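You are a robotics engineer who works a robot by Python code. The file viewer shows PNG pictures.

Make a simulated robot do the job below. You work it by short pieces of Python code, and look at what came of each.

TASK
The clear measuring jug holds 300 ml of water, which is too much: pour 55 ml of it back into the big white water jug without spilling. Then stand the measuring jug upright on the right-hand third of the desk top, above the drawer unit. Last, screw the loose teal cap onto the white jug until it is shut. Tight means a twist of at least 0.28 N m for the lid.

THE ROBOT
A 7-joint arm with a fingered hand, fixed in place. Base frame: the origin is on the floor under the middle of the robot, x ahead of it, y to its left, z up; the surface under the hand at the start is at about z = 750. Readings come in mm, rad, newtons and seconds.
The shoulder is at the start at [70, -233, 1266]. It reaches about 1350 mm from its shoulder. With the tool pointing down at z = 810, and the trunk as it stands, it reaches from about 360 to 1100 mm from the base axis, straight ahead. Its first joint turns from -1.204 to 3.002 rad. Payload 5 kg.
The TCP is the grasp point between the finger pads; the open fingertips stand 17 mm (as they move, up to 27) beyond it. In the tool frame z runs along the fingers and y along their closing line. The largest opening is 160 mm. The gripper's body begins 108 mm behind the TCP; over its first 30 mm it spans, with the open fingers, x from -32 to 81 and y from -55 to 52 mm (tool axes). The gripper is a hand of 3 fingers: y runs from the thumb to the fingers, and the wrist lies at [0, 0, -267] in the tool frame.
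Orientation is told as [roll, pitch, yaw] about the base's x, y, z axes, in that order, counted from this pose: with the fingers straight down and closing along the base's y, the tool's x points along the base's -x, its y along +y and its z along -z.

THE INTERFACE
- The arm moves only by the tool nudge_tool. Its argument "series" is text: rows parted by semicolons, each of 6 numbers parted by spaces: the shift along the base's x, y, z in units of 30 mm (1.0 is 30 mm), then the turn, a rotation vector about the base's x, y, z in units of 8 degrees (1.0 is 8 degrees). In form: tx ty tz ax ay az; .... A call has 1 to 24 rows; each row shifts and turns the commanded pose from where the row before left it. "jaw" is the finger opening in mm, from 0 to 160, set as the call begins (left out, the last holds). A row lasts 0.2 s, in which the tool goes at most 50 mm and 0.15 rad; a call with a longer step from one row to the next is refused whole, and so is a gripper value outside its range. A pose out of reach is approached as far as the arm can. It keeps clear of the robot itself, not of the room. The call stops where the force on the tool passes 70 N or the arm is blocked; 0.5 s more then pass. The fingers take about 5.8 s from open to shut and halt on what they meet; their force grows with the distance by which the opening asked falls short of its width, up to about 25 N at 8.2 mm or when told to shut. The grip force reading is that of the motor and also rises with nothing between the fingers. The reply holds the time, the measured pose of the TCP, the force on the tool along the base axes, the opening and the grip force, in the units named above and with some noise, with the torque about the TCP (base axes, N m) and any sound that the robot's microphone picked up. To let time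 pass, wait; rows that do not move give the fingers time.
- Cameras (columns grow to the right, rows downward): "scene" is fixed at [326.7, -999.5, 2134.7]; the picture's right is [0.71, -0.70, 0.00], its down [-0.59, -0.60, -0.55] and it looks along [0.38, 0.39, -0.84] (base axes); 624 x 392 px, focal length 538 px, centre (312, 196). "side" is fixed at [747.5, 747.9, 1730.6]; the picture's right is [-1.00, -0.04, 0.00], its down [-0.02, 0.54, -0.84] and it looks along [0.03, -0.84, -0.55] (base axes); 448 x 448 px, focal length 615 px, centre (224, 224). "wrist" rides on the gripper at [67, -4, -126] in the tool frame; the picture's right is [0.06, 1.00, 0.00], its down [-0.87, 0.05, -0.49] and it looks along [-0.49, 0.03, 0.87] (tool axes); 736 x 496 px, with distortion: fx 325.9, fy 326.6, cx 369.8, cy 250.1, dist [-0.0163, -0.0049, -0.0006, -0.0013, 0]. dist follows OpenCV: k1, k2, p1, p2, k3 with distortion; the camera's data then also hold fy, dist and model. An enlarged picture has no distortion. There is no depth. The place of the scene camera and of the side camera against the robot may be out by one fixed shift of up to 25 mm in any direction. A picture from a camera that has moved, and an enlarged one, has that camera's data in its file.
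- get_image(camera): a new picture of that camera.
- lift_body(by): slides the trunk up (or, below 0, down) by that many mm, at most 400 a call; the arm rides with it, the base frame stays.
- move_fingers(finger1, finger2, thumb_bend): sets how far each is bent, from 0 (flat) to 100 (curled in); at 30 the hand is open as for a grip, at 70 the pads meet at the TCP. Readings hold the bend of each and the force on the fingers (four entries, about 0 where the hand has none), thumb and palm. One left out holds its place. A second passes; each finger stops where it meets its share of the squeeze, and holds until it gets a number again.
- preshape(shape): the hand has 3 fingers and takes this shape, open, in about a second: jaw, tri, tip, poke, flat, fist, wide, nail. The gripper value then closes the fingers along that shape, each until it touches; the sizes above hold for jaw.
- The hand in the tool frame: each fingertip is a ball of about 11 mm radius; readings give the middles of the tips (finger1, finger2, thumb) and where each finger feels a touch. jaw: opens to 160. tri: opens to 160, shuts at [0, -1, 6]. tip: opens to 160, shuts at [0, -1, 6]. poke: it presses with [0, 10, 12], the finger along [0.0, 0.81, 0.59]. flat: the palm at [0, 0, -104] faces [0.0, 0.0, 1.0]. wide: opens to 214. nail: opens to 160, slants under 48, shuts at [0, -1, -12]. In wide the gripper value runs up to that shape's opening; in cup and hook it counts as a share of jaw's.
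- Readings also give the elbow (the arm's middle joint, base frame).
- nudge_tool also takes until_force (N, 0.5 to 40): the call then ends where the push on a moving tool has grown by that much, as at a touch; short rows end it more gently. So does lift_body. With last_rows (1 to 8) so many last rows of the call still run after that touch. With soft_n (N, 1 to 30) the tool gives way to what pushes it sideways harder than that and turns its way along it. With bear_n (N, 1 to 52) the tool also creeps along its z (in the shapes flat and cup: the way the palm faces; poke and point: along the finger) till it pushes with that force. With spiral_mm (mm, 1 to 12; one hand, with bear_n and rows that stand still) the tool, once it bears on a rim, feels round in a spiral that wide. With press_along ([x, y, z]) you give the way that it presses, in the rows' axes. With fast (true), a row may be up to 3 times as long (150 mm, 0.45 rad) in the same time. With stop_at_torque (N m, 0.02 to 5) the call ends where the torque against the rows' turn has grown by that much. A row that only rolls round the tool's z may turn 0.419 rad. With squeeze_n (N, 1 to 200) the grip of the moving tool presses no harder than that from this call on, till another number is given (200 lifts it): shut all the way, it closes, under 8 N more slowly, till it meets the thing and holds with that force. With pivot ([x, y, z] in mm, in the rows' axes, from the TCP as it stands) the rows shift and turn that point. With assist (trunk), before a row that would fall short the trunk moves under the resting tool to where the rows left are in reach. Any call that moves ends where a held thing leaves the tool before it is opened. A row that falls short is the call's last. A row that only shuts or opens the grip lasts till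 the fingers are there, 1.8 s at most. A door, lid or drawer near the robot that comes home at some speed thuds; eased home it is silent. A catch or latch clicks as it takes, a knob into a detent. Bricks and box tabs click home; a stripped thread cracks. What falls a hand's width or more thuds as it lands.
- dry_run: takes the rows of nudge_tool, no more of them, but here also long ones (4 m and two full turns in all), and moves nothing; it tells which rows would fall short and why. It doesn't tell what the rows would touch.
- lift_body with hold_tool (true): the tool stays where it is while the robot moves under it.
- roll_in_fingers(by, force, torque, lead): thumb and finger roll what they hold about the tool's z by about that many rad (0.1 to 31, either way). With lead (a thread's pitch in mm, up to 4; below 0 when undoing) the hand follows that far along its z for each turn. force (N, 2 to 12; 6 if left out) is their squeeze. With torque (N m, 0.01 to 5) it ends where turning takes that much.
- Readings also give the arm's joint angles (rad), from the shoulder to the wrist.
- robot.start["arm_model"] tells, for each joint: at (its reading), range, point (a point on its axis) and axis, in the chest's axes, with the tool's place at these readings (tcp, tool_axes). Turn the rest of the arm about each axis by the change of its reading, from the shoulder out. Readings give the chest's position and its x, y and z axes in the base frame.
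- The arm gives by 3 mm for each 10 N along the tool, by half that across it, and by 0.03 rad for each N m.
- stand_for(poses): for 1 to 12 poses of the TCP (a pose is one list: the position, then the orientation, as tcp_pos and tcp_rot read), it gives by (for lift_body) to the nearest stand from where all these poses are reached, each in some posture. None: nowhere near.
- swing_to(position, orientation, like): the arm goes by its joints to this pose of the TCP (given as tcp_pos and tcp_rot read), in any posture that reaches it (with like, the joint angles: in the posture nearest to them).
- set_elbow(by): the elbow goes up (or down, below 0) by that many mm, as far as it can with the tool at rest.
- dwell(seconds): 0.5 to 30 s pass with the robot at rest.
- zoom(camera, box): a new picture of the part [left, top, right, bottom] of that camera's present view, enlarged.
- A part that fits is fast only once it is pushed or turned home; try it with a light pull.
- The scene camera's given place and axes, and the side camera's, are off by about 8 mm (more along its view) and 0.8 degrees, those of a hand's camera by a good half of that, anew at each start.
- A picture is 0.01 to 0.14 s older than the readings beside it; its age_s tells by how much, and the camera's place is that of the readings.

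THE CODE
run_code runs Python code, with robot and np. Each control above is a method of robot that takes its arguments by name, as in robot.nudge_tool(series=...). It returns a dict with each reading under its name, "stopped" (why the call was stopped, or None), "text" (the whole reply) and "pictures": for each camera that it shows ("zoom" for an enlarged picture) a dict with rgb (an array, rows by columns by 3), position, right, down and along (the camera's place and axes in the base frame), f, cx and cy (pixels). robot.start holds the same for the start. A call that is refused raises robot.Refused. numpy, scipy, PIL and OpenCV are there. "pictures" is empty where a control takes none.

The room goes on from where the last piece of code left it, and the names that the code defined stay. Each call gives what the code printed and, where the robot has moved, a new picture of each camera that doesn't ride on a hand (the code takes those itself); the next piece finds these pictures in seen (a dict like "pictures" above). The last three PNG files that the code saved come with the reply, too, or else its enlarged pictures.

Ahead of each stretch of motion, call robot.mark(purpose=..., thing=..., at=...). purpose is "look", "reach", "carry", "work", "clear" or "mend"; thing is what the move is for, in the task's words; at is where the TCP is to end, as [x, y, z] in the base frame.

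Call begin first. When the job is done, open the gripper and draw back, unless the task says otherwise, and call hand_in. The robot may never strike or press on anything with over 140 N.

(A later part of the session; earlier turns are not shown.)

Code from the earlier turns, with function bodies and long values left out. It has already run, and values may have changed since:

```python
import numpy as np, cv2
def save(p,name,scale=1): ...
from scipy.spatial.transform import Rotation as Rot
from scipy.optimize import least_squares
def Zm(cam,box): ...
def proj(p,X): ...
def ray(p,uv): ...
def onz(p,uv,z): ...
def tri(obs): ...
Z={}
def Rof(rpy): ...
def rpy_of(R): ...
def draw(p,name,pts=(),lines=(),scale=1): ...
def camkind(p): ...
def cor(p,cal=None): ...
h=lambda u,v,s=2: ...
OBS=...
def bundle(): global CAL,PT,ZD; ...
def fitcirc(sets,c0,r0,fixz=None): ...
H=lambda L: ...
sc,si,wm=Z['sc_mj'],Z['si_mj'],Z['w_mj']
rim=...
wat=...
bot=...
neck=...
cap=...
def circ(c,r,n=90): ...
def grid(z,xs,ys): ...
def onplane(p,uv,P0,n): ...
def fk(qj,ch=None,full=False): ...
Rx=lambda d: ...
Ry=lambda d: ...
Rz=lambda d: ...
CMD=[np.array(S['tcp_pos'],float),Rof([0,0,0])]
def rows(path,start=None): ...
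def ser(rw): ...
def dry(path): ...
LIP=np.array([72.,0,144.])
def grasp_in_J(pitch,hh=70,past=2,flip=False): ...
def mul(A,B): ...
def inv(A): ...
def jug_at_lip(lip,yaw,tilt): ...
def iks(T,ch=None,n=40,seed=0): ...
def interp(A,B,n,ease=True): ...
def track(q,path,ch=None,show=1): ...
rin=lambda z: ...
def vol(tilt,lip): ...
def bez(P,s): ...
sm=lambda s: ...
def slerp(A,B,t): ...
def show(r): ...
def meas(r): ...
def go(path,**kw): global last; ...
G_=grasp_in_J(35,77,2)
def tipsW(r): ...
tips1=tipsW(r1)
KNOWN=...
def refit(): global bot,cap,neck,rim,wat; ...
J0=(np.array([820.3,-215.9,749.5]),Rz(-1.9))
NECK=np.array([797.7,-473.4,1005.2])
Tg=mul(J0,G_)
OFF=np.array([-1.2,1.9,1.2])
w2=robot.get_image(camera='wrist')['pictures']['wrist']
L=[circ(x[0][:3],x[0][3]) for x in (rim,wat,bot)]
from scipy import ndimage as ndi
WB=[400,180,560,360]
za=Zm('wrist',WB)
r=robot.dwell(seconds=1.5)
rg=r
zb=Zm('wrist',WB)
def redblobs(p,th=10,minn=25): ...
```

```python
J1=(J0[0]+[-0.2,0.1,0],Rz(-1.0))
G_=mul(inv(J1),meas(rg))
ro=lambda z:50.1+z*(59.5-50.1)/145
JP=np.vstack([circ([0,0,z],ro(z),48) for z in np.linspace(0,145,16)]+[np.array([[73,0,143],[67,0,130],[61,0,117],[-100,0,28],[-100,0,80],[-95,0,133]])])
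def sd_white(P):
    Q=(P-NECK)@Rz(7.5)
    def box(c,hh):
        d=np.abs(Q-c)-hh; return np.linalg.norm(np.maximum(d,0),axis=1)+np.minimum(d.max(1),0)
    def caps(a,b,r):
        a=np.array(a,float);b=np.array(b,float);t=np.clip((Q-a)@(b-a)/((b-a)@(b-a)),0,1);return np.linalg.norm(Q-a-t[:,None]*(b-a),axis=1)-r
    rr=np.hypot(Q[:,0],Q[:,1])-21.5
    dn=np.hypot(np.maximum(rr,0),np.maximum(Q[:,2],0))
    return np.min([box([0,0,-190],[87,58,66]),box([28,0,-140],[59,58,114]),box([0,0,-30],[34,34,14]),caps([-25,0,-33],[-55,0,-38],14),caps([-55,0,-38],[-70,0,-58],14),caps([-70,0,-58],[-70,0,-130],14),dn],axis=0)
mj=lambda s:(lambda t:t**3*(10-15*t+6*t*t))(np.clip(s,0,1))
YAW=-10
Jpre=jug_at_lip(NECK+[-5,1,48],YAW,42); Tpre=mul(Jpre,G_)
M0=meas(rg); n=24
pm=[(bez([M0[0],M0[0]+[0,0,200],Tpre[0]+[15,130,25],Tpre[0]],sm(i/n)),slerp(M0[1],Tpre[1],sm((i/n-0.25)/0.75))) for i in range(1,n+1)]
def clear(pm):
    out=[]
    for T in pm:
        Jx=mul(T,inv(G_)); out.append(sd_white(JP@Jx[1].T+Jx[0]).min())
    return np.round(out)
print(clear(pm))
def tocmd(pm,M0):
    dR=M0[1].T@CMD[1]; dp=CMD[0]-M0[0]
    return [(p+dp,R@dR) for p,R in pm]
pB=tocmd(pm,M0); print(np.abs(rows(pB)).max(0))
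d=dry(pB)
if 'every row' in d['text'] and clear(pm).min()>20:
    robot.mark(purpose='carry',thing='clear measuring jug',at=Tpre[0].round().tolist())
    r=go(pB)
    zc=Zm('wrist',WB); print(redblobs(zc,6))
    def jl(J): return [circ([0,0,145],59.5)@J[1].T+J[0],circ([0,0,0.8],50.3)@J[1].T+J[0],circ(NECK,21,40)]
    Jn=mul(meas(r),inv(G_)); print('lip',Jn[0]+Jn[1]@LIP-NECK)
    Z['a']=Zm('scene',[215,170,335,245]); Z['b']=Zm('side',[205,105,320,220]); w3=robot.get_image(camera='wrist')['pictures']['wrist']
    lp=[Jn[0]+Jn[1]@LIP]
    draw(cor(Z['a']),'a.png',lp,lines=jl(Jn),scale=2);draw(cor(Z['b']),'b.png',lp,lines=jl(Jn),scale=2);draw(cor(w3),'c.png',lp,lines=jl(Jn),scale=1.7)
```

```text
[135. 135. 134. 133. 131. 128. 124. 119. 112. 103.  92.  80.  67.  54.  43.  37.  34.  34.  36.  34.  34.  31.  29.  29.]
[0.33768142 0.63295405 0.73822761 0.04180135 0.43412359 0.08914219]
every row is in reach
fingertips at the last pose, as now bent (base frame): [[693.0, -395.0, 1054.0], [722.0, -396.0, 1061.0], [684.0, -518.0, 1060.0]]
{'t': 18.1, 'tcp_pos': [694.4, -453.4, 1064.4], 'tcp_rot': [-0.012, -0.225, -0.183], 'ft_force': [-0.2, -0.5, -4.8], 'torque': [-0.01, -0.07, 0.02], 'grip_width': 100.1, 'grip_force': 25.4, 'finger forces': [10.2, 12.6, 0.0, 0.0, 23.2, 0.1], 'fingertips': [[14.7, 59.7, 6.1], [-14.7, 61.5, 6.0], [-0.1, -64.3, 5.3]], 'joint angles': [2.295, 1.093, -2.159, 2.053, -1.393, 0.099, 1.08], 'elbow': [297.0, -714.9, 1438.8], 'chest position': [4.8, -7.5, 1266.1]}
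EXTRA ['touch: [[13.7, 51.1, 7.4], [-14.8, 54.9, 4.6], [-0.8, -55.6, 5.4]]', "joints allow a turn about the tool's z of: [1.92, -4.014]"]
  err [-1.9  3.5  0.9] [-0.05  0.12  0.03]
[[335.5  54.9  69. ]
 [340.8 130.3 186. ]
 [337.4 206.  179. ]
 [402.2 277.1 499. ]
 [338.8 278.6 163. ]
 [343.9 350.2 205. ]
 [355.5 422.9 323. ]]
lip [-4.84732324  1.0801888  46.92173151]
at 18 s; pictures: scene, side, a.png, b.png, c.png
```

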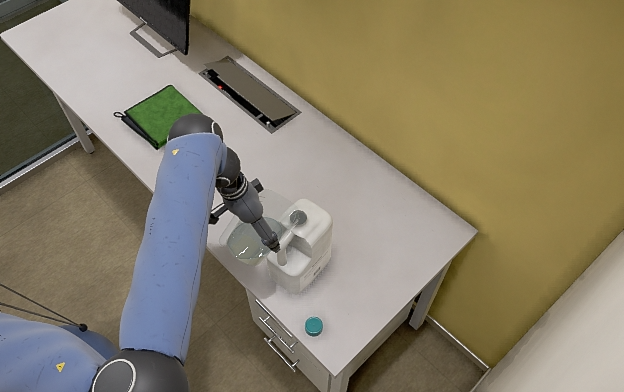

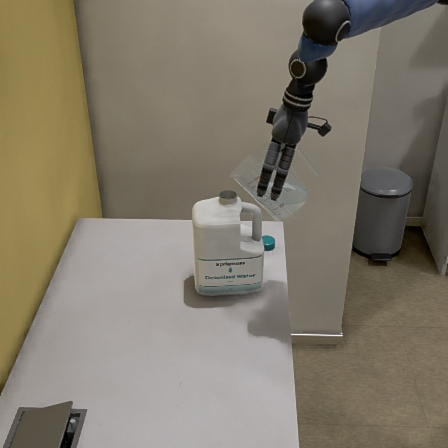

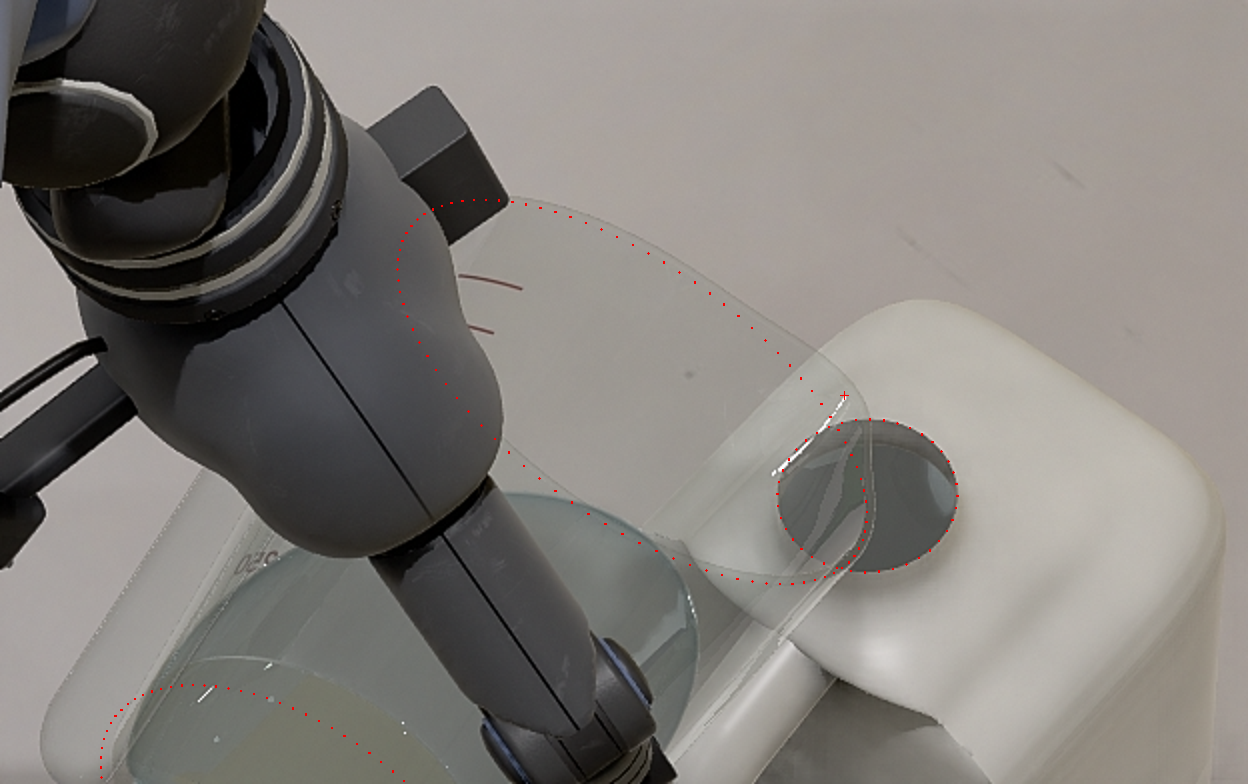

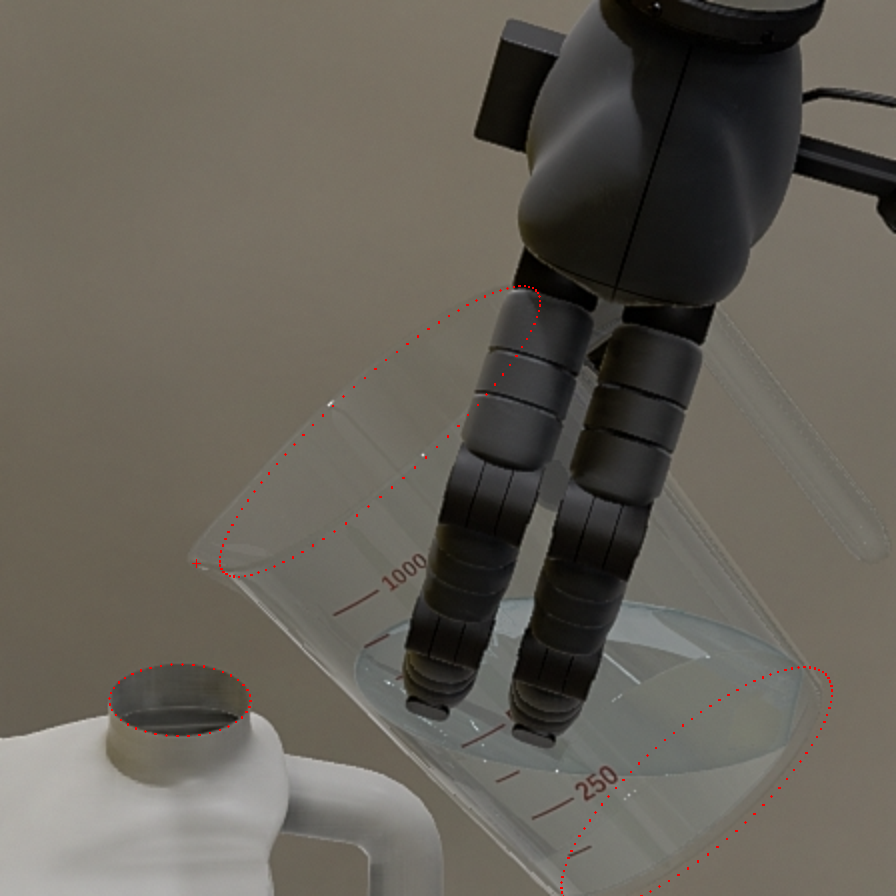

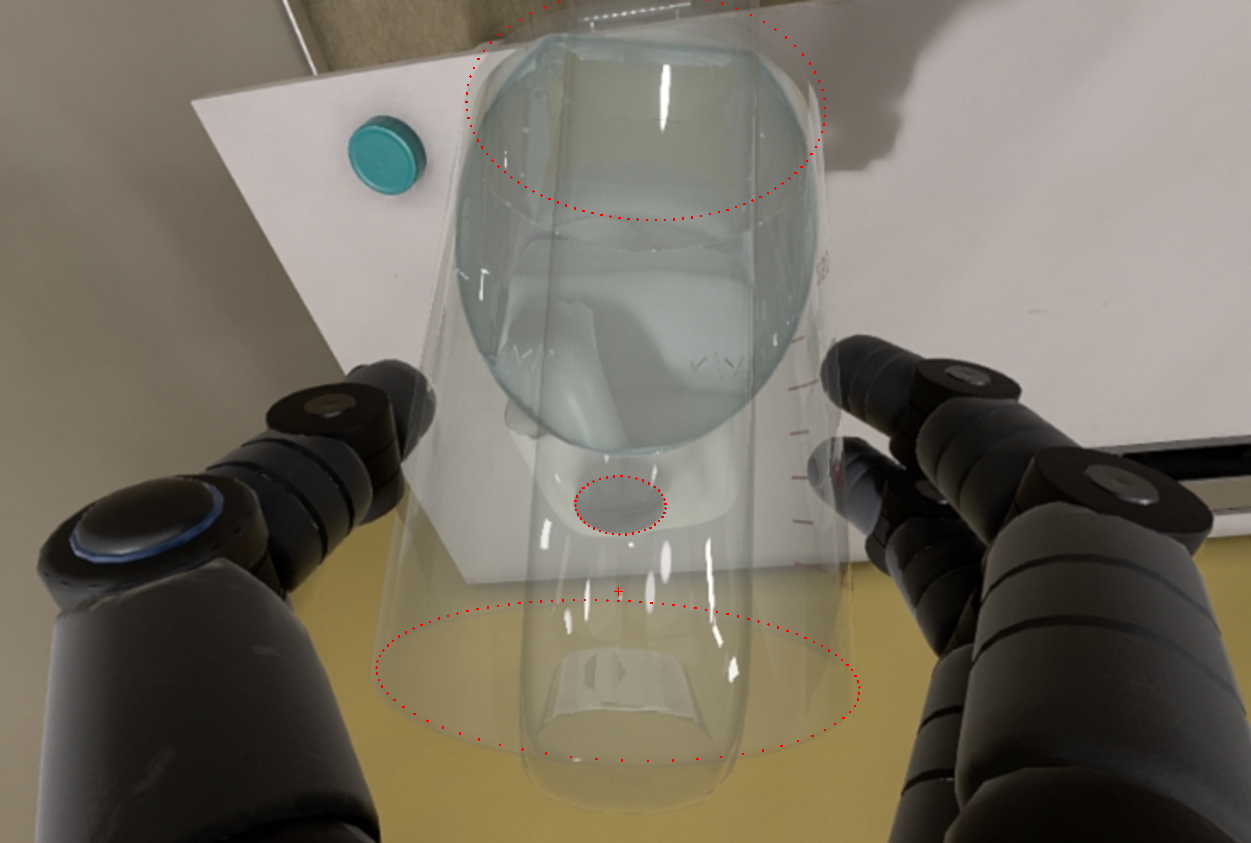

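```python
def oncone(p,uv,J,rf,near=True):
    o=J[1].T@(p['position']-J[0]); d=J[1].T@ray(p,uv)
    r0=rf(0);k=rf(1)-r0
    a=d[0]**2+d[1]**2-(k*d[2])**2; b=2*(o[0]*d[0]+o[1]*d[1]-(r0+k*o[2])*k*d[2]); c=o[0]**2+o[1]**2-(r0+k*o[2])**2
    t=np.sort(np.roots([a,b,c]).real); return o+d*t[0 if near else 1]
MJ={}
for n_ in (375,500,625,750,875,1000):
    X=J0[1].T@(PT['m%d'%n_]-J0[0]); MJ['a%d'%n_]=X; print(n_,X.round(2),np.hypot(*X[:2]).round(2),np.degrees(np.arctan2(X[1],X[0])).round(2))
kk=np.polyfit([X[2] for X in MJ.values()],[np.hypot(*X[:2]) for X in MJ.values()],1); rm=lambda z:kk[1]+kk[0]*z
for nm,uv in {'a250':(284,739),'a125':(288,787),'b1000':(341,489),'b750':(346,574),'b625':(314,613),'b500':(350,662),'b375':(320,702),'b250':(354,754),'b125':(326,797)}.items():
    X=oncone(cor(si),h(*uv),J0,rm); MJ[nm]=X; print(nm,X.round(2),np.degrees(np.arctan2(X[1],X[0])).round(2))
Z['s3']=Zm('side',[228,140,313,225]); Z['c3']=Zm('scene',[205,195,325,270])
def enh(p,g=2.5):
    q=dict(p);a=p['rgb'].astype(float);m=np.median(a.reshape(-1,3),0);q['rgb']=np.clip((a-m)*g+128,0,255).astype(np.uint8);return q
MW=[Jn[0]+Jn[1]@X for X in MJ.values()]
draw(enh(cor(Z['s3'])),'a.png',MW,scale=3);draw(enh(cor(Z['c3'])),'b.png',MW,scale=2);draw(cor(zc),'c.png',MW,scale=2)
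```

```text
375 [20.05 50.45 52.35] 54.29 68.33
500 [20.49 51.34 67.16] 55.28 68.24
625 [20.81 52.19 81.29] 56.19 68.26
750 [21.2  53.03 95.16] 57.11 68.21
875 [ 21.55  53.89 108.56] 58.03 68.2
1000 [ 21.82  54.68 121.46] 58.87 68.24
a250 [19.64 49.49 36.67] 68.35
a125 [19.23 48.51 20.63] 68.38
b1000 [  4.38  58.73 121.72] 85.74
b750 [ 3.96 57.   95.27] 86.03
b625 [11.41 55.03 81.26] 78.29
b500 [ 3.77 55.14 67.13] 86.09
b375 [10.87 53.19 52.49] 78.45
b250 [ 3.61 53.14 36.87] 86.11
b125 [10.38 51.15 20.86] 78.52
at 18 s; pictures: a.png, b.png, c.png
```

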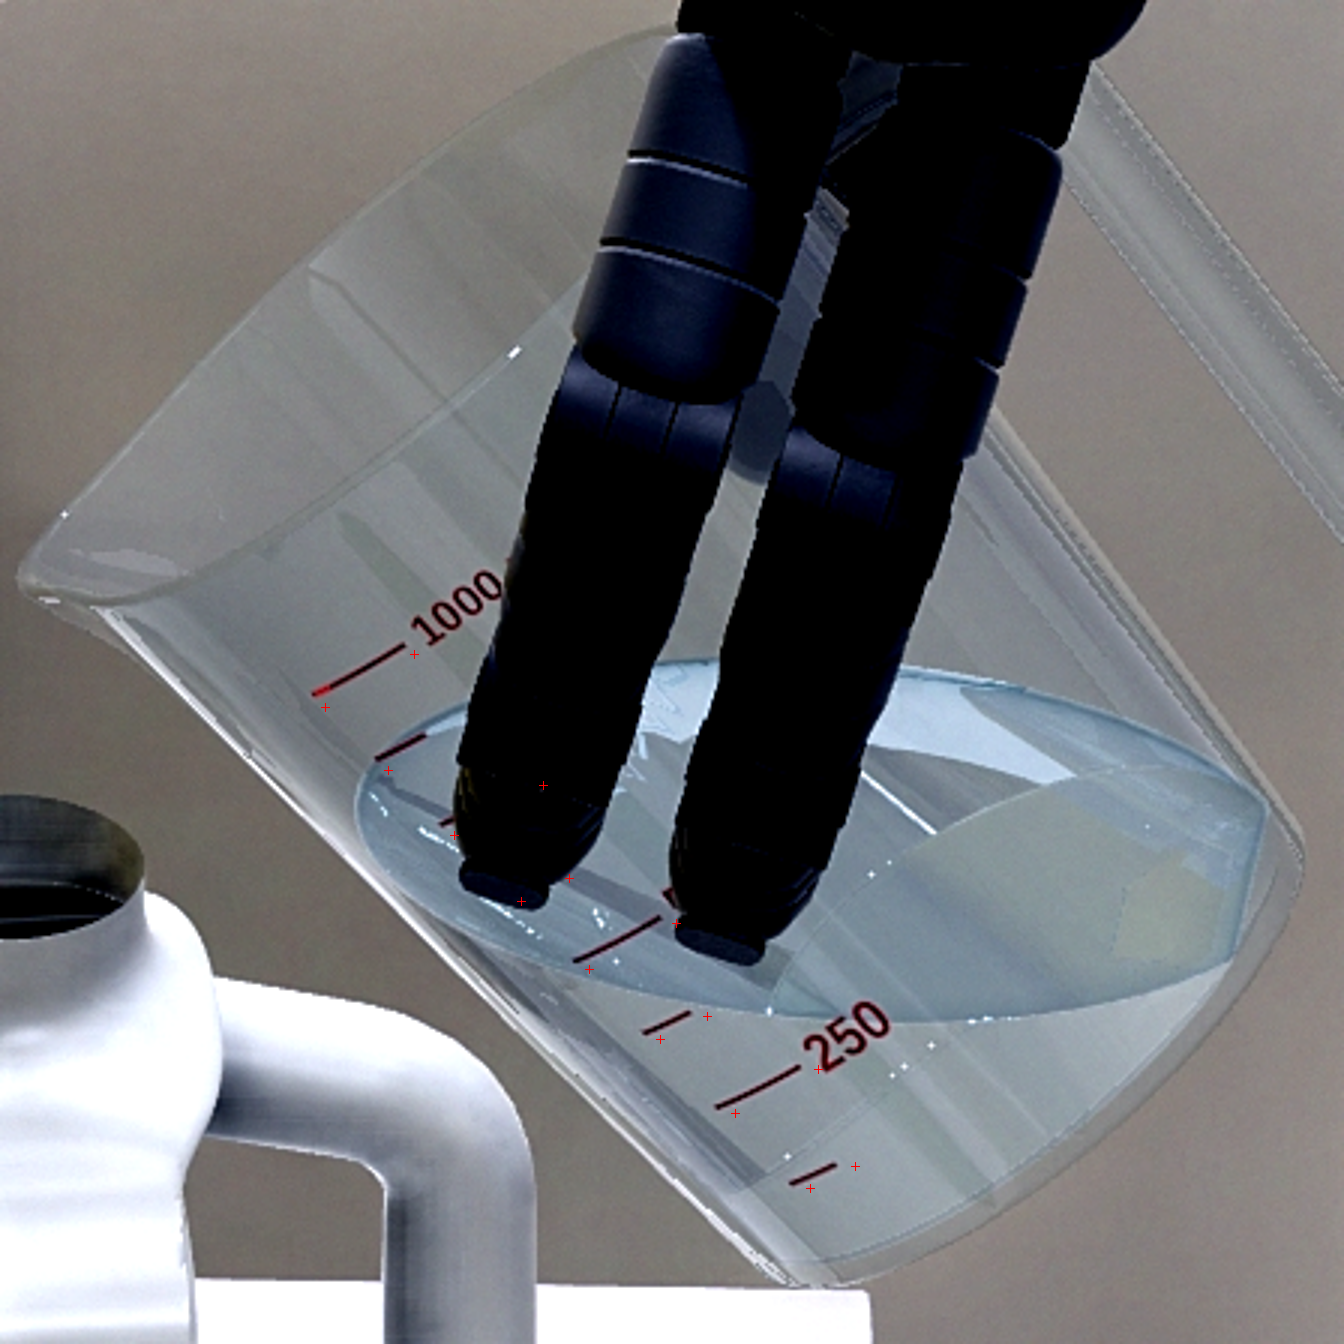

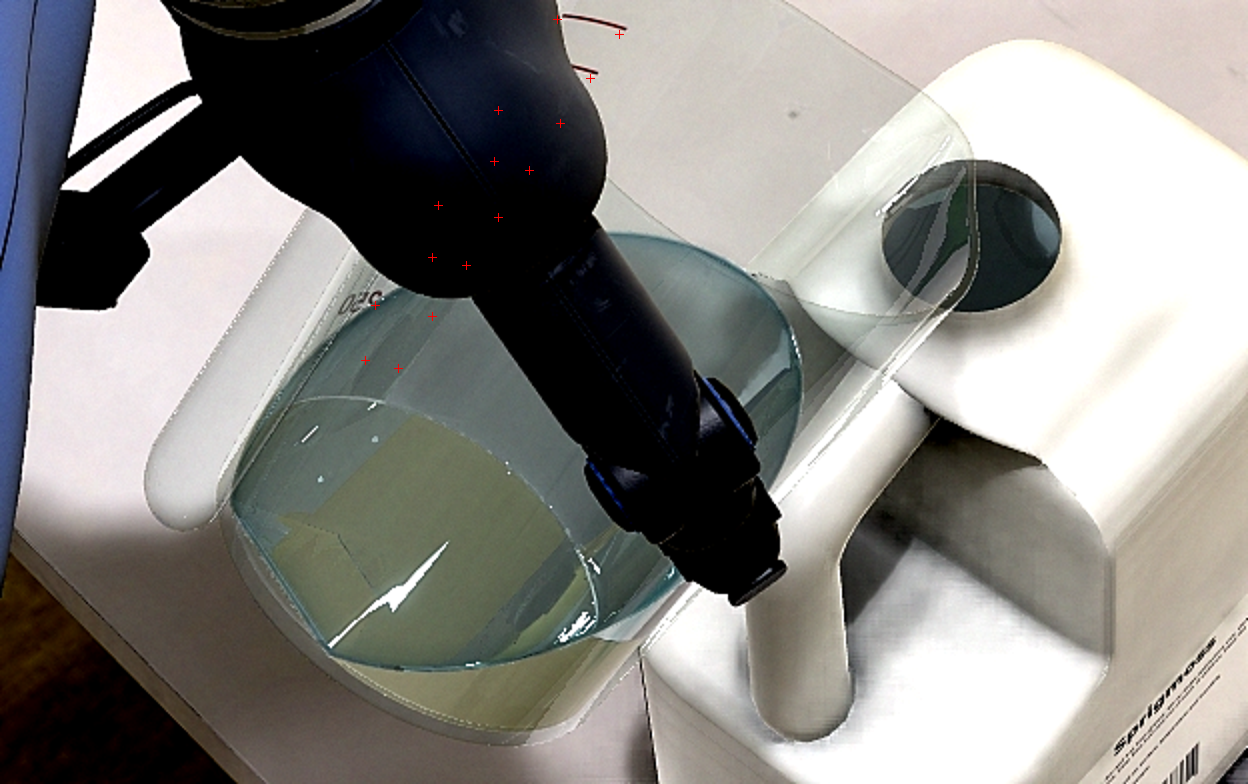

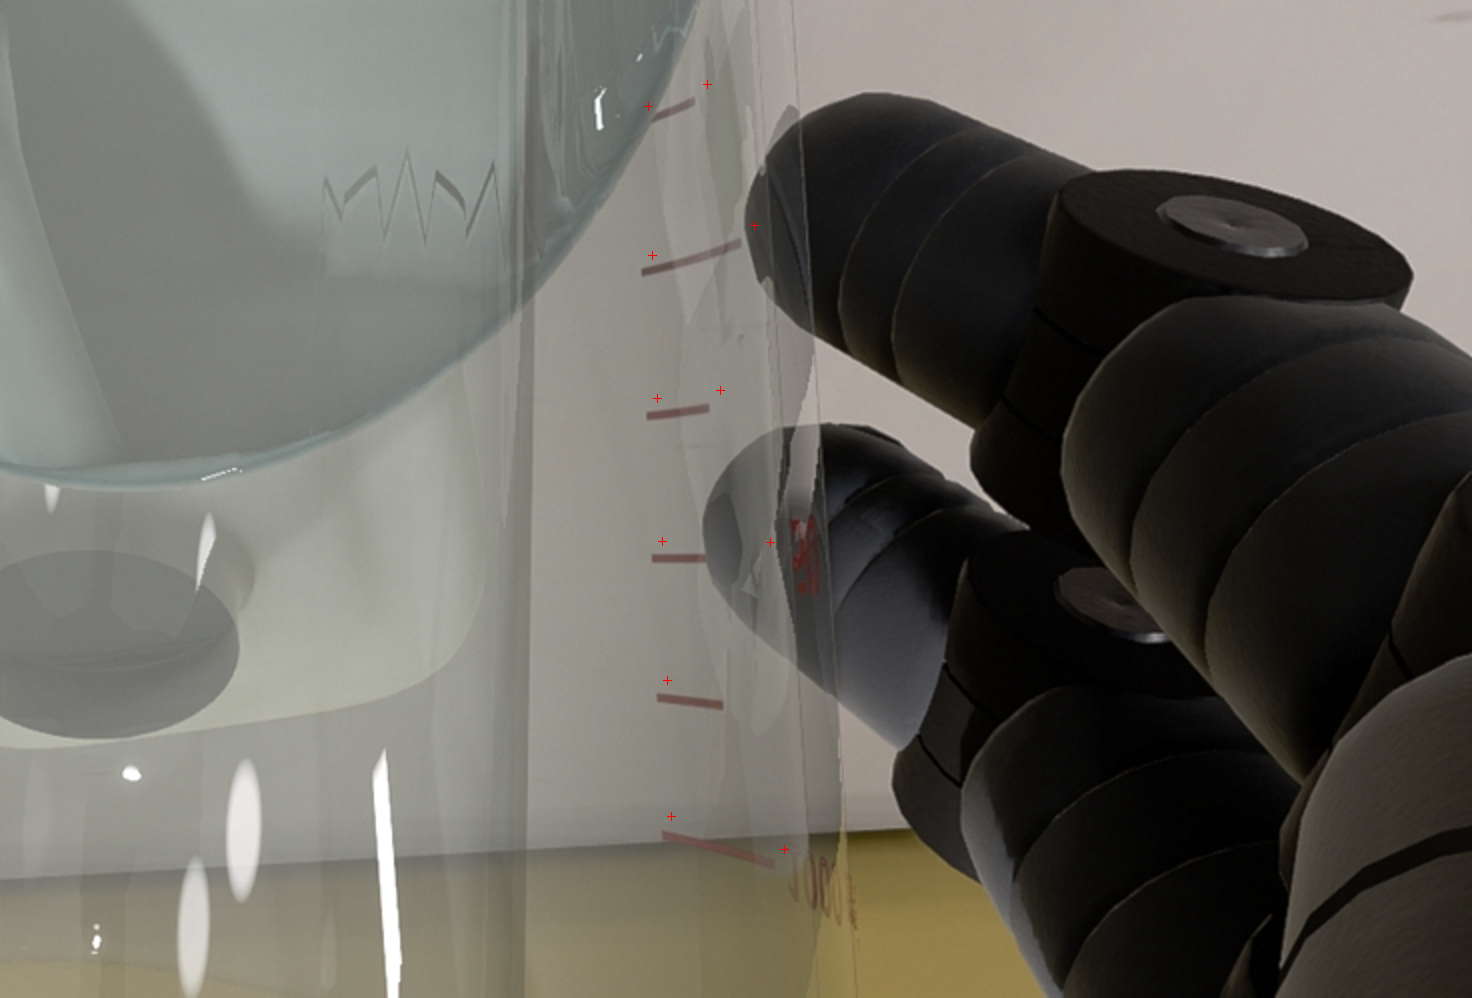

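```python
MJ['tip']=np.array([72.7,0,143.4]); MJ['hend']=np.array([-93.4,0,27.4])
def fitpose(J,obs,w=0.3):
    def mk(x): return (J[0]+x[:3]+(np.eye(3)-Rot.from_rotvec(x[3:]).as_matrix())@J[1]@np.array([0,0,77.]),Rot.from_rotvec(x[3:]).as_matrix()@J[1])
    def res(x):
        K=mk(x);r=[]
        for p,nm,uv,s in obs: r+=list((proj(cor(p),K[0]+K[1]@MJ[nm])[0]-uv)/s)
        return np.r_[r,x[:3]*w,x[3:]*57*w]
    o=least_squares(res,np.zeros(6)); K=mk(o.x)
    print('shift',o.x[:3].round(2),np.degrees(o.x[3:]).round(2),'rms',np.sqrt(np.mean(o.fun**2)).round(2),'tilt',np.degrees(np.arccos(K[1][2,2])).round(2),'lip',(K[0]+K[1]@LIP-NECK).round(1),'down az',np.degrees(np.arctan2(-K[1][2,1],-K[1][2,0])).round(1))
    return K
zf=3.9
zz=np.arange(zf+.25,145,.5)
def volat(J,zw):
    up=J[1][2]; s=np.hypot(up[0],up[1]); r=rin(zz)
    a=np.clip((J[0][2]+up[2]*zz-zw)/max(s,1e-4)/r,-1,1)
    return float(np.sum(r*r*(np.arccos(a)-a*np.sqrt(1-a*a)))*.5/1000)
def outline(J,zw):
    a=np.linspace(0,2*np.pi,180);up=J[1][2];g=up[0]*np.cos(a)+up[1]*np.sin(a);k=rin(1)-rin(0)
    z=(zw-J[0][2]-g*rin(0))/(up[2]+g*k); P=np.c_[rin(z)*np.cos(a),rin(z)*np.sin(a),z]; P=P[(z>zf)&(z<150)]
    y=np.linspace(-48,48,30); x=(zw-J[0][2]-up[2]*zf-up[1]*y)/up[0]; B=np.c_[x,y,np.full(30,zf)]; B=B[np.hypot(x,y)<rin(zf)]
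    return np.vstack([P,B])@J[1].T+J[0]
def fitlevel(J,sets,z0):
    def res(x):
        r=[]
        for p,pts in sets:
            for uv in pts:
                X=J[1].T@(onz(cor(p),uv,x[0])-J[0]); r.append(max(np.hypot(*X[:2])-rin(X[2]),zf-X[2]))
        return r
    o=least_squares(res,[z0]); print('level',o.x.round(2),'vol',round(volat(J,o.x[0]),1),'res',np.round(o.fun,1),'lip above water',round((J[0]+J[1]@LIP)[2]-o.x[0],1)); return o.x[0]
s3,c3=Z['s3'],Z['c3']
ob=[(s3,k,h(*v,3),.6) for k,v in {'a1000':(312,695),'b1000':(405,645),'a875':(375,760),'a750':(440,825),'a500':(573,962),'b500':(661,917),'a375':(643,1034),'b375':(690,1013),'a250':(716,1108),'b250':(800,1067),'a125':(790,1184),'b125':(836,1165)}.items()]
ob+=[(s3,'tip',h(17,580,3),1.5),(c3,'a1000',h(627,29),.7),(c3,'a875',h(598,73),.7),(c3,'hend',h(178,506),3)]
ob+=[(zc,k,h(*v),2.5) for k,v in {'b375':(694,101),'a500':(642,272),'b500':(741,242),'a625':(647,416),'b625':(709,408),'a750':(652,558),'a875':(657,697),'a1000':(662,834),'b1000':(774,864)}.items()]
J3=fitpose(Jn,ob)
ws=[h(*v,3) for v in [(354,808),(400,897),(500,957),(620,996),(780,1019),(1000,1020),(1140,996),(1253,875),(1100,710),(950,676),(690,659),(420,721)]]
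wc=H([(640,233),(740,264),(803,385),(440,671),(540,656),(278,575),(270,414)])
zw=fitlevel(J3,[(s3,ws)],1030); fitlevel(J3,[(c3,wc)],1030)
draw(enh(cor(s3)),'a.png',[J3[0]+J3[1]@X for X in MJ.values()],lines=[outline(J3,zw)]+jl(J3),scale=3)
```

```text
shift [ 2.1  -1.03  0.23] [-0.09 -0.99  0.17] rms 0.77 tilt 41.18 lip [-2.7  0.3 48.9] down az -0.6
level [1024.71] vol 301.1 res [-0.   0.6  1.2  1.4  0.4  0.1  0.2 -0.1  1.3  0.4  0.6  0.4] lip above water 29.3
level [1024.82] vol 302.3 res [ 0.1  0.3 -0.4 -0.1  0.  -0.5 -0.1] lip above water 29.2
at 18 s; pictures: a.png
```

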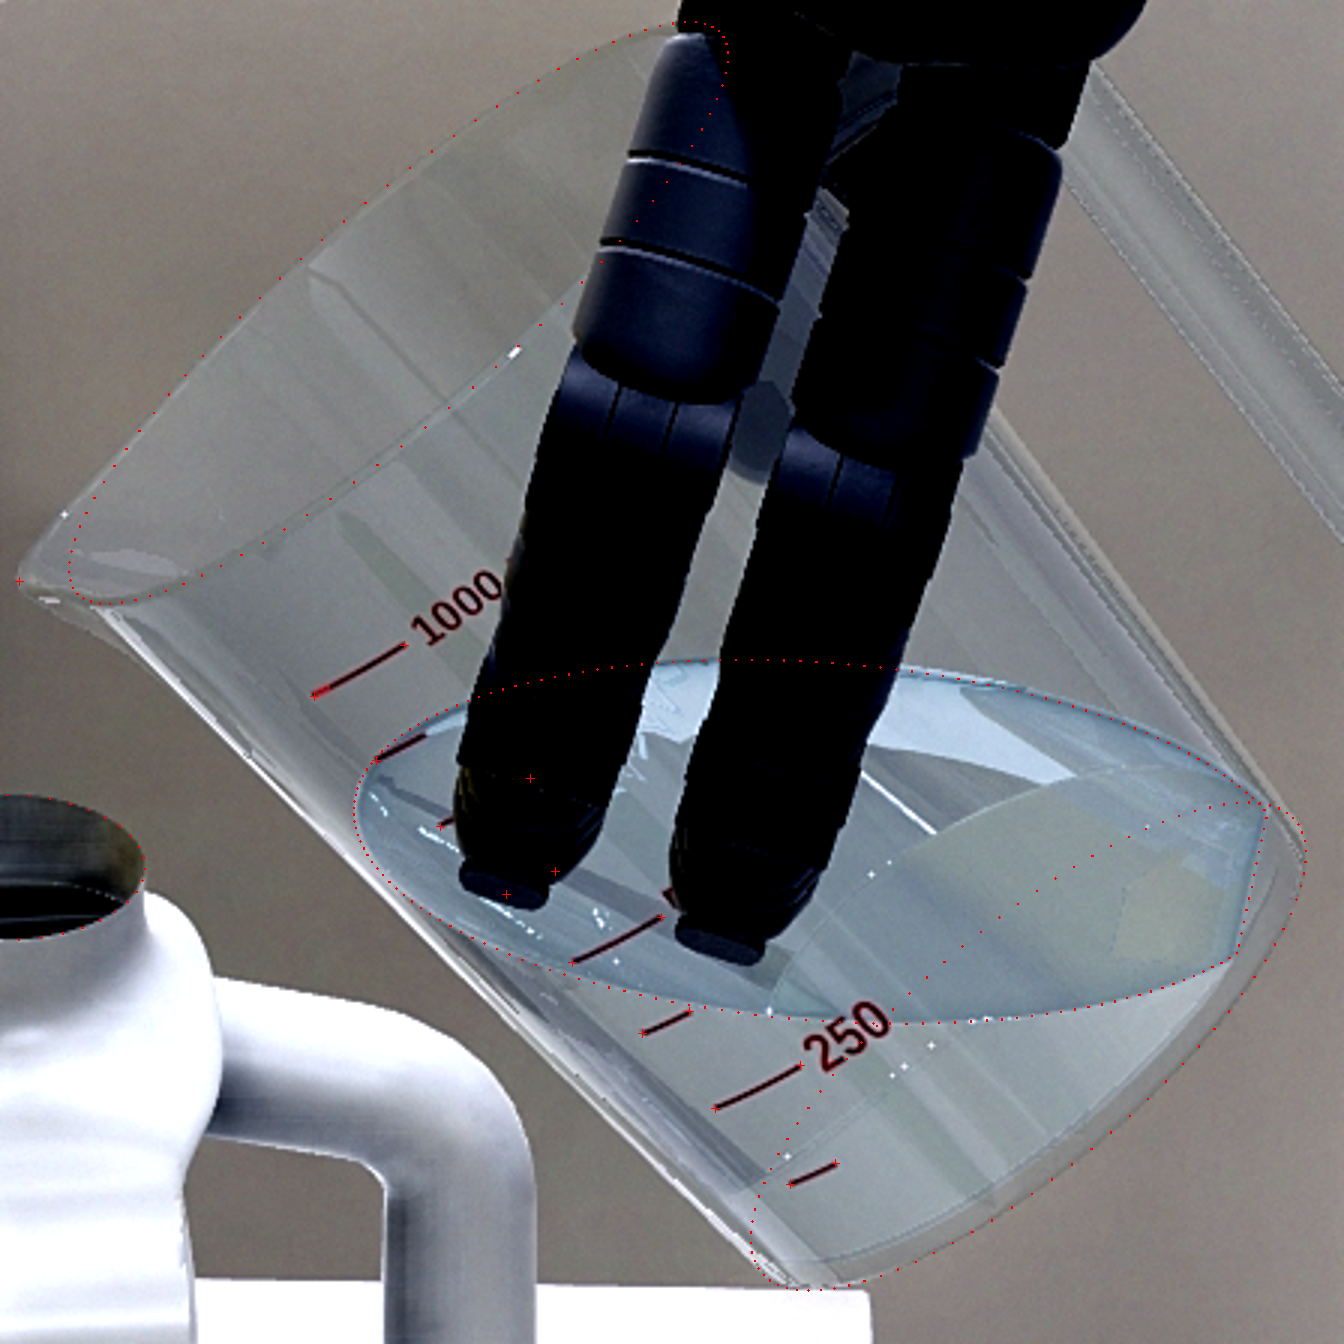

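```python
G_=mul(inv(J3),meas(last))
def pourpath(lip1,t1,n,ease=sm):
    M0=meas(last); Jc=mul(M0,inv(G_)); l0=Jc[0]+Jc[1]@LIP; R1=Rz(YAW)@Ry(t1); pm=[]
    for i in range(1,n+1):
        s=ease(i/n); R=slerp(Jc[1],R1,s); pm.append(mul((l0+(lip1-l0)*s-R@LIP,R),G_))
    return pm,M0
LP=NECK+[-4,0.7,12]
pm,M0=pourpath(LP,55,12); print(clear(pm))
robot.mark(purpose='work',thing='pour 55 ml from the measuring jug into the white water jug',at=mul(jug_at_lip(LP,YAW,60),G_)[0].round().tolist())
r=go(tocmd(pm,M0))
SB=[222,138,307,223]; CB=[205,190,325,265]
def look():
    global s4,c4,w4,Jn
    Jn=mul(meas(last),inv(G_))
    s4=Zm('side',SB);c4=Zm('scene',CB);w4=Zm('wrist',WB)
    MW=[Jn[0]+Jn[1]@X for X in MJ.values()]
    draw(enh(cor(s4)),'a.png',MW,scale=3);draw(enh(cor(c4),2),'b.png',MW,scale=2);draw(cor(w4),'c.png',MW,scale=2)
    print('tilt',np.degrees(np.arccos(Jn[1][2,2])).round(2),'lip',(Jn[0]+Jn[1]@LIP-NECK).round(1))
look()
```

```text
[26. 26. 26. 25. 25. 23. 19. 17. 13. 11.  9.  8.]
{'t': 20.8, 'tcp_pos': [697.5, -454.8, 1051.9], 'tcp_rot': [-0.019, 0.009, -0.188], 'ft_force': [-2.9, 0.7, -1.6], 'torque': [-0.03, -0.17, 0.01], 'grip_width': 101.1, 'grip_force': 24.6, 'finger forces': [10.1, 12.4, 0.0, 0.0, 23.6, 0.0], 'fingertips': [[15.4, 59.2, 7.0], [-14.7, 61.5, 6.0], [-0.1, -64.3, 5.3]], 'joint angles': [2.279, 0.974, -2.243, 1.883, -1.421, 0.328, 0.988], 'elbow': [342.4, -679.3, 1471.4], 'chest position': [4.5, -7.3, 1265.9]}
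EXTRA ['touch: [[13.6, 50.8, 8.1], [-14.8, 55.1, 5.1], [-2.2, -55.8, 5.0]]', "joints allow a turn about the tool's z of: [1.92, -4.014]"]
  err [-3.   2.2  1.1] [ 0.01 -0.3  -0.1 ]
tilt 54.59 lip [-4.9 -0.8 12.9]
at 21 s; pictures: scene, side, a.png, b.png, c.png
```

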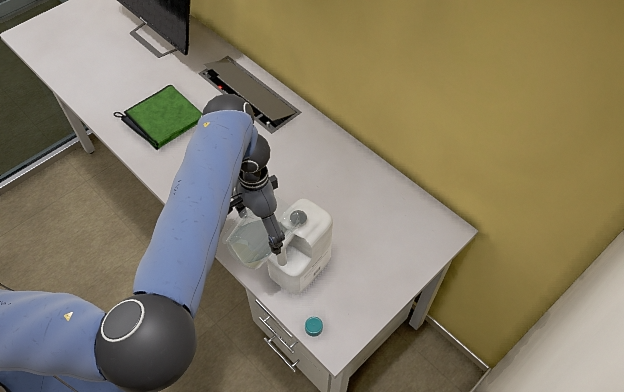

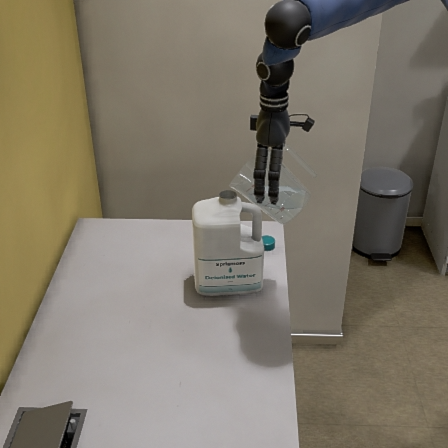

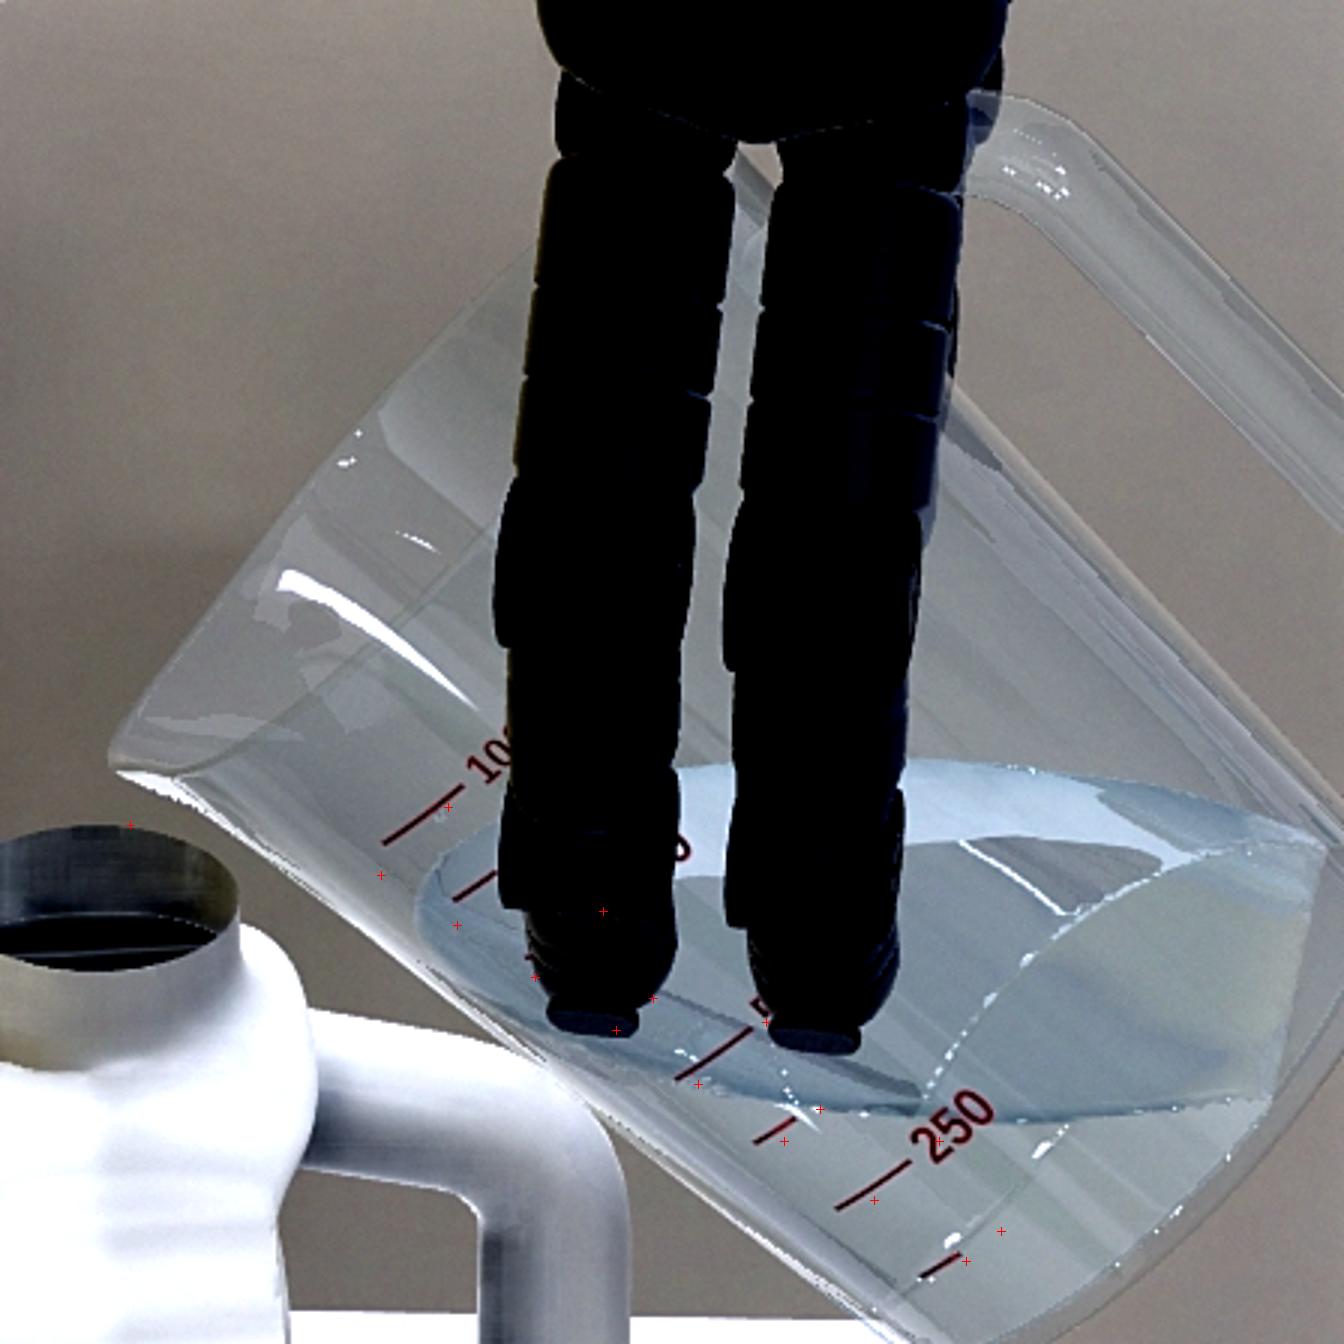

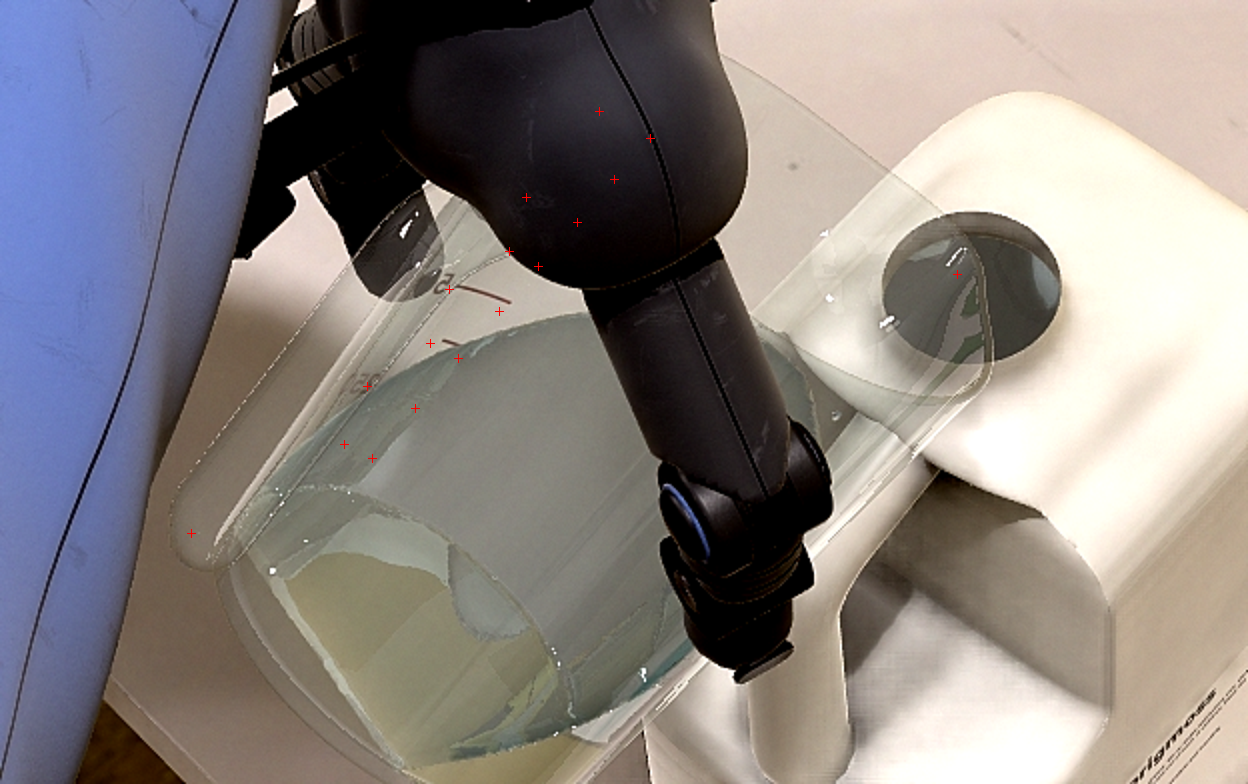

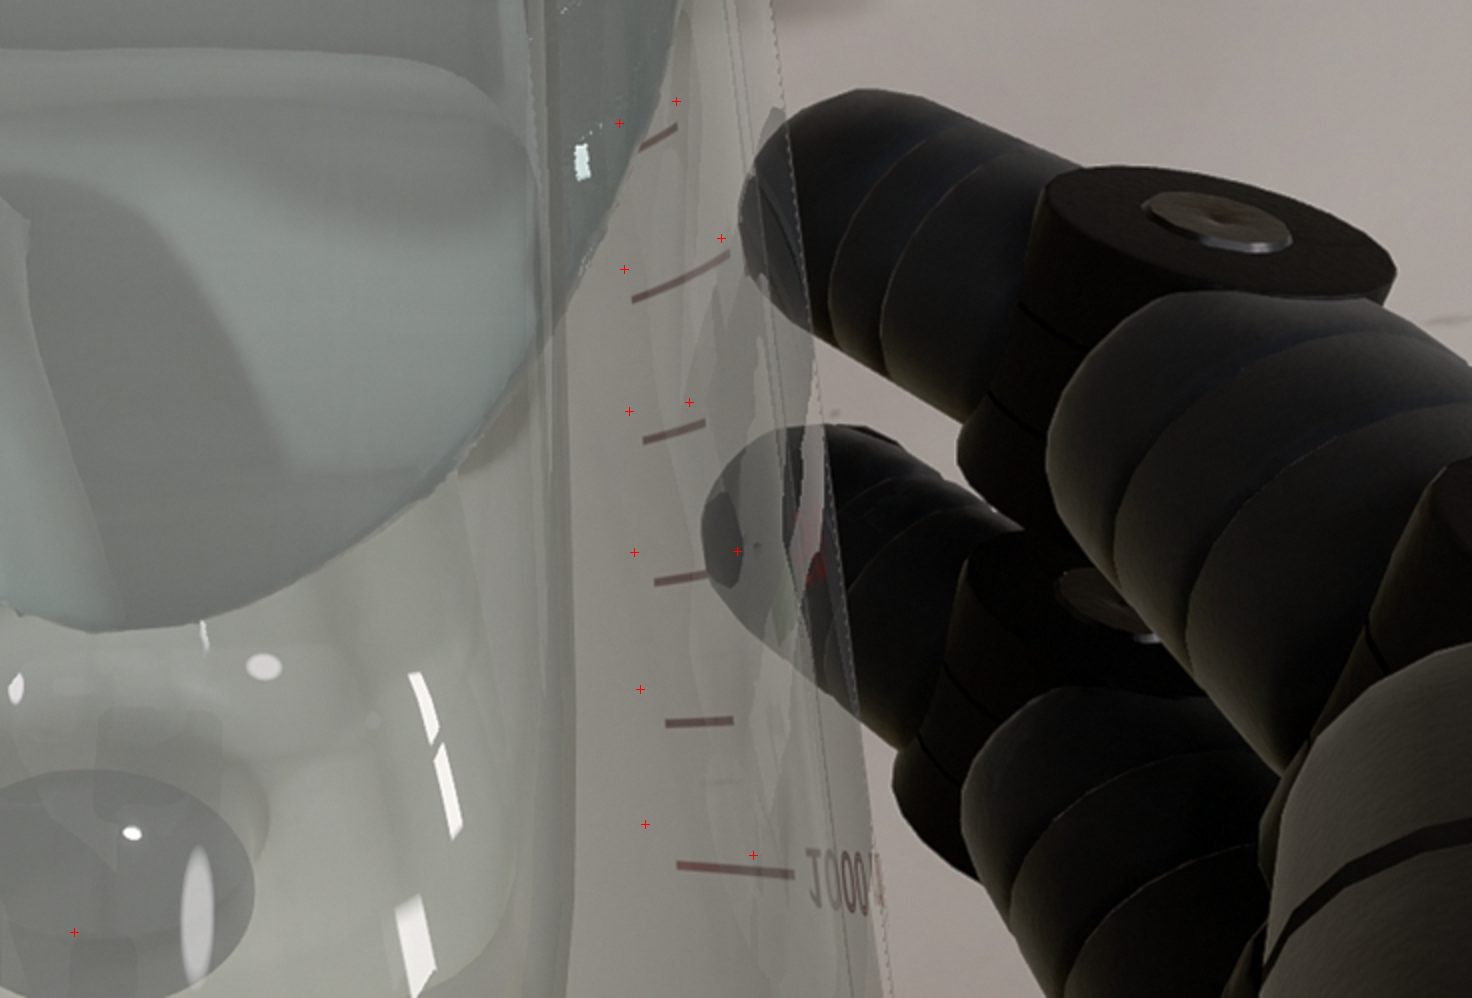

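```python
ob=[(s4,k,h(*v,3),.6) for k,v in {'a1000':(383,845),'b1000':(463,785),'a875':(453,901),'a500':(676,1081),'b500':(752,1027),'a375':(754,1144),'b375':(795,1118),'a250':(836,1210),'b250':(910,1160),'a125':(920,1277),'b125':(960,1253)}.items()]
ob+=[(s4,'tip',h(107,758,3),1.5),(c4,'a500',h(511,303),.7),(c4,'hend',h(202,546),3)]
ob+=[(w4,k,h(*v),4) for k,v in {'b375':(677,126),'a500':(632,300),'b500':(730,253),'a625':(643,441),'b625':(705,423),'a750':(654,582),'a875':(665,723),'a1000':(676,865),'b1000':(795,875)}.items()]
J4=fitpose(Jn,ob,0.1)
for i in range(3):
    r=robot.dwell(seconds=0.5); print(r['t'],r['mean force'],r['torque'],r['tcp_pos'],r['tcp_rot'],r['finger forces'])
last=r
Z['a']=Zm('scene',[246,185,350,250]);Z['b']=Zm('side',[205,160,280,235]);w5=Zm('wrist',WB)
print(redblobs(w4,5));print(redblobs(w5,5))
print('model gap',sd_white(JP@J4[1].T+J4[0]).min())
low=np.array([[ro(z),0,z] for z in np.linspace(0,145,30)])@J4[1].T+J4[0]
print((low-NECK).round()[::3])
draw(cor(Z['a']),'a.png',lines=jl(J4),scale=2);draw(enh(cor(Z['b']),1.8),'b.png',lines=jl(J4)+[low],scale=3)
```

```text
shift [1.3  0.73 0.6 ] [-1.58 -6.29  0.44] rms 0.77 tilt 48.12 lip [-1.9  0.2 24.5] down az 0.5
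21.9 [-3.73, 0.64, -1.71] [-0.03, -0.18, 0.0] [697.6, -454.7, 1051.7] [-0.021, 0.009, -0.188] [10.2, 12.4, 0.1, 0.1, 23.7, 0.1]
22.4 [-2.74, 0.42, -1.72] [-0.06, -0.21, -0.02] [697.6, -454.7, 1051.8] [-0.021, 0.009, -0.188] [10.1, 12.5, 0.1, 0.1, 23.6, 0.1]
22.9 [-3.4, 0.87, -1.68] [-0.04, -0.18, -0.03] [697.6, -454.7, 1051.8] [-0.021, 0.009, -0.188] [10.2, 12.5, 0.1, 0.0, 23.6, 0.0]
[[327.5  69.   76. ]
 [331.4 143.2 137. ]
 [335.6 215.9 136. ]
 [406.9 255.4  37. ]
 [400.6 259.3  55. ]
 [408.2 283.9 183. ]
 [402.  276.1  26. ]
 [340.4 288.7 127. ]
 [348.5 360.7 156. ]
 [360.1 433.8 307. ]]
[[327.6  69.1  82. ]
 [332.8 142.5 173. ]
 [335.6 216.  141. ]
 [403.3 257.4  93. ]
 [408.2 284.4 182. ]
 [339.7 288.9 136. ]
 [348.7 360.7 157. ]
 [360.8 433.9 329. ]]
model gap 16.595103609125804
[[-122.   20.  -55.]
 [-110.   18.  -46.]
 [ -99.   16.  -37.]
 [ -87.   15.  -27.]
 [ -75.   13.  -18.]
 [ -64.   11.   -9.]
 [ -52.    9.    0.]
 [ -40.    7.   10.]
 [ -29.    5.   19.]
 [ -17.    3.   28.]]
at 23 s; pictures: scene, side, a.png, b.png
```

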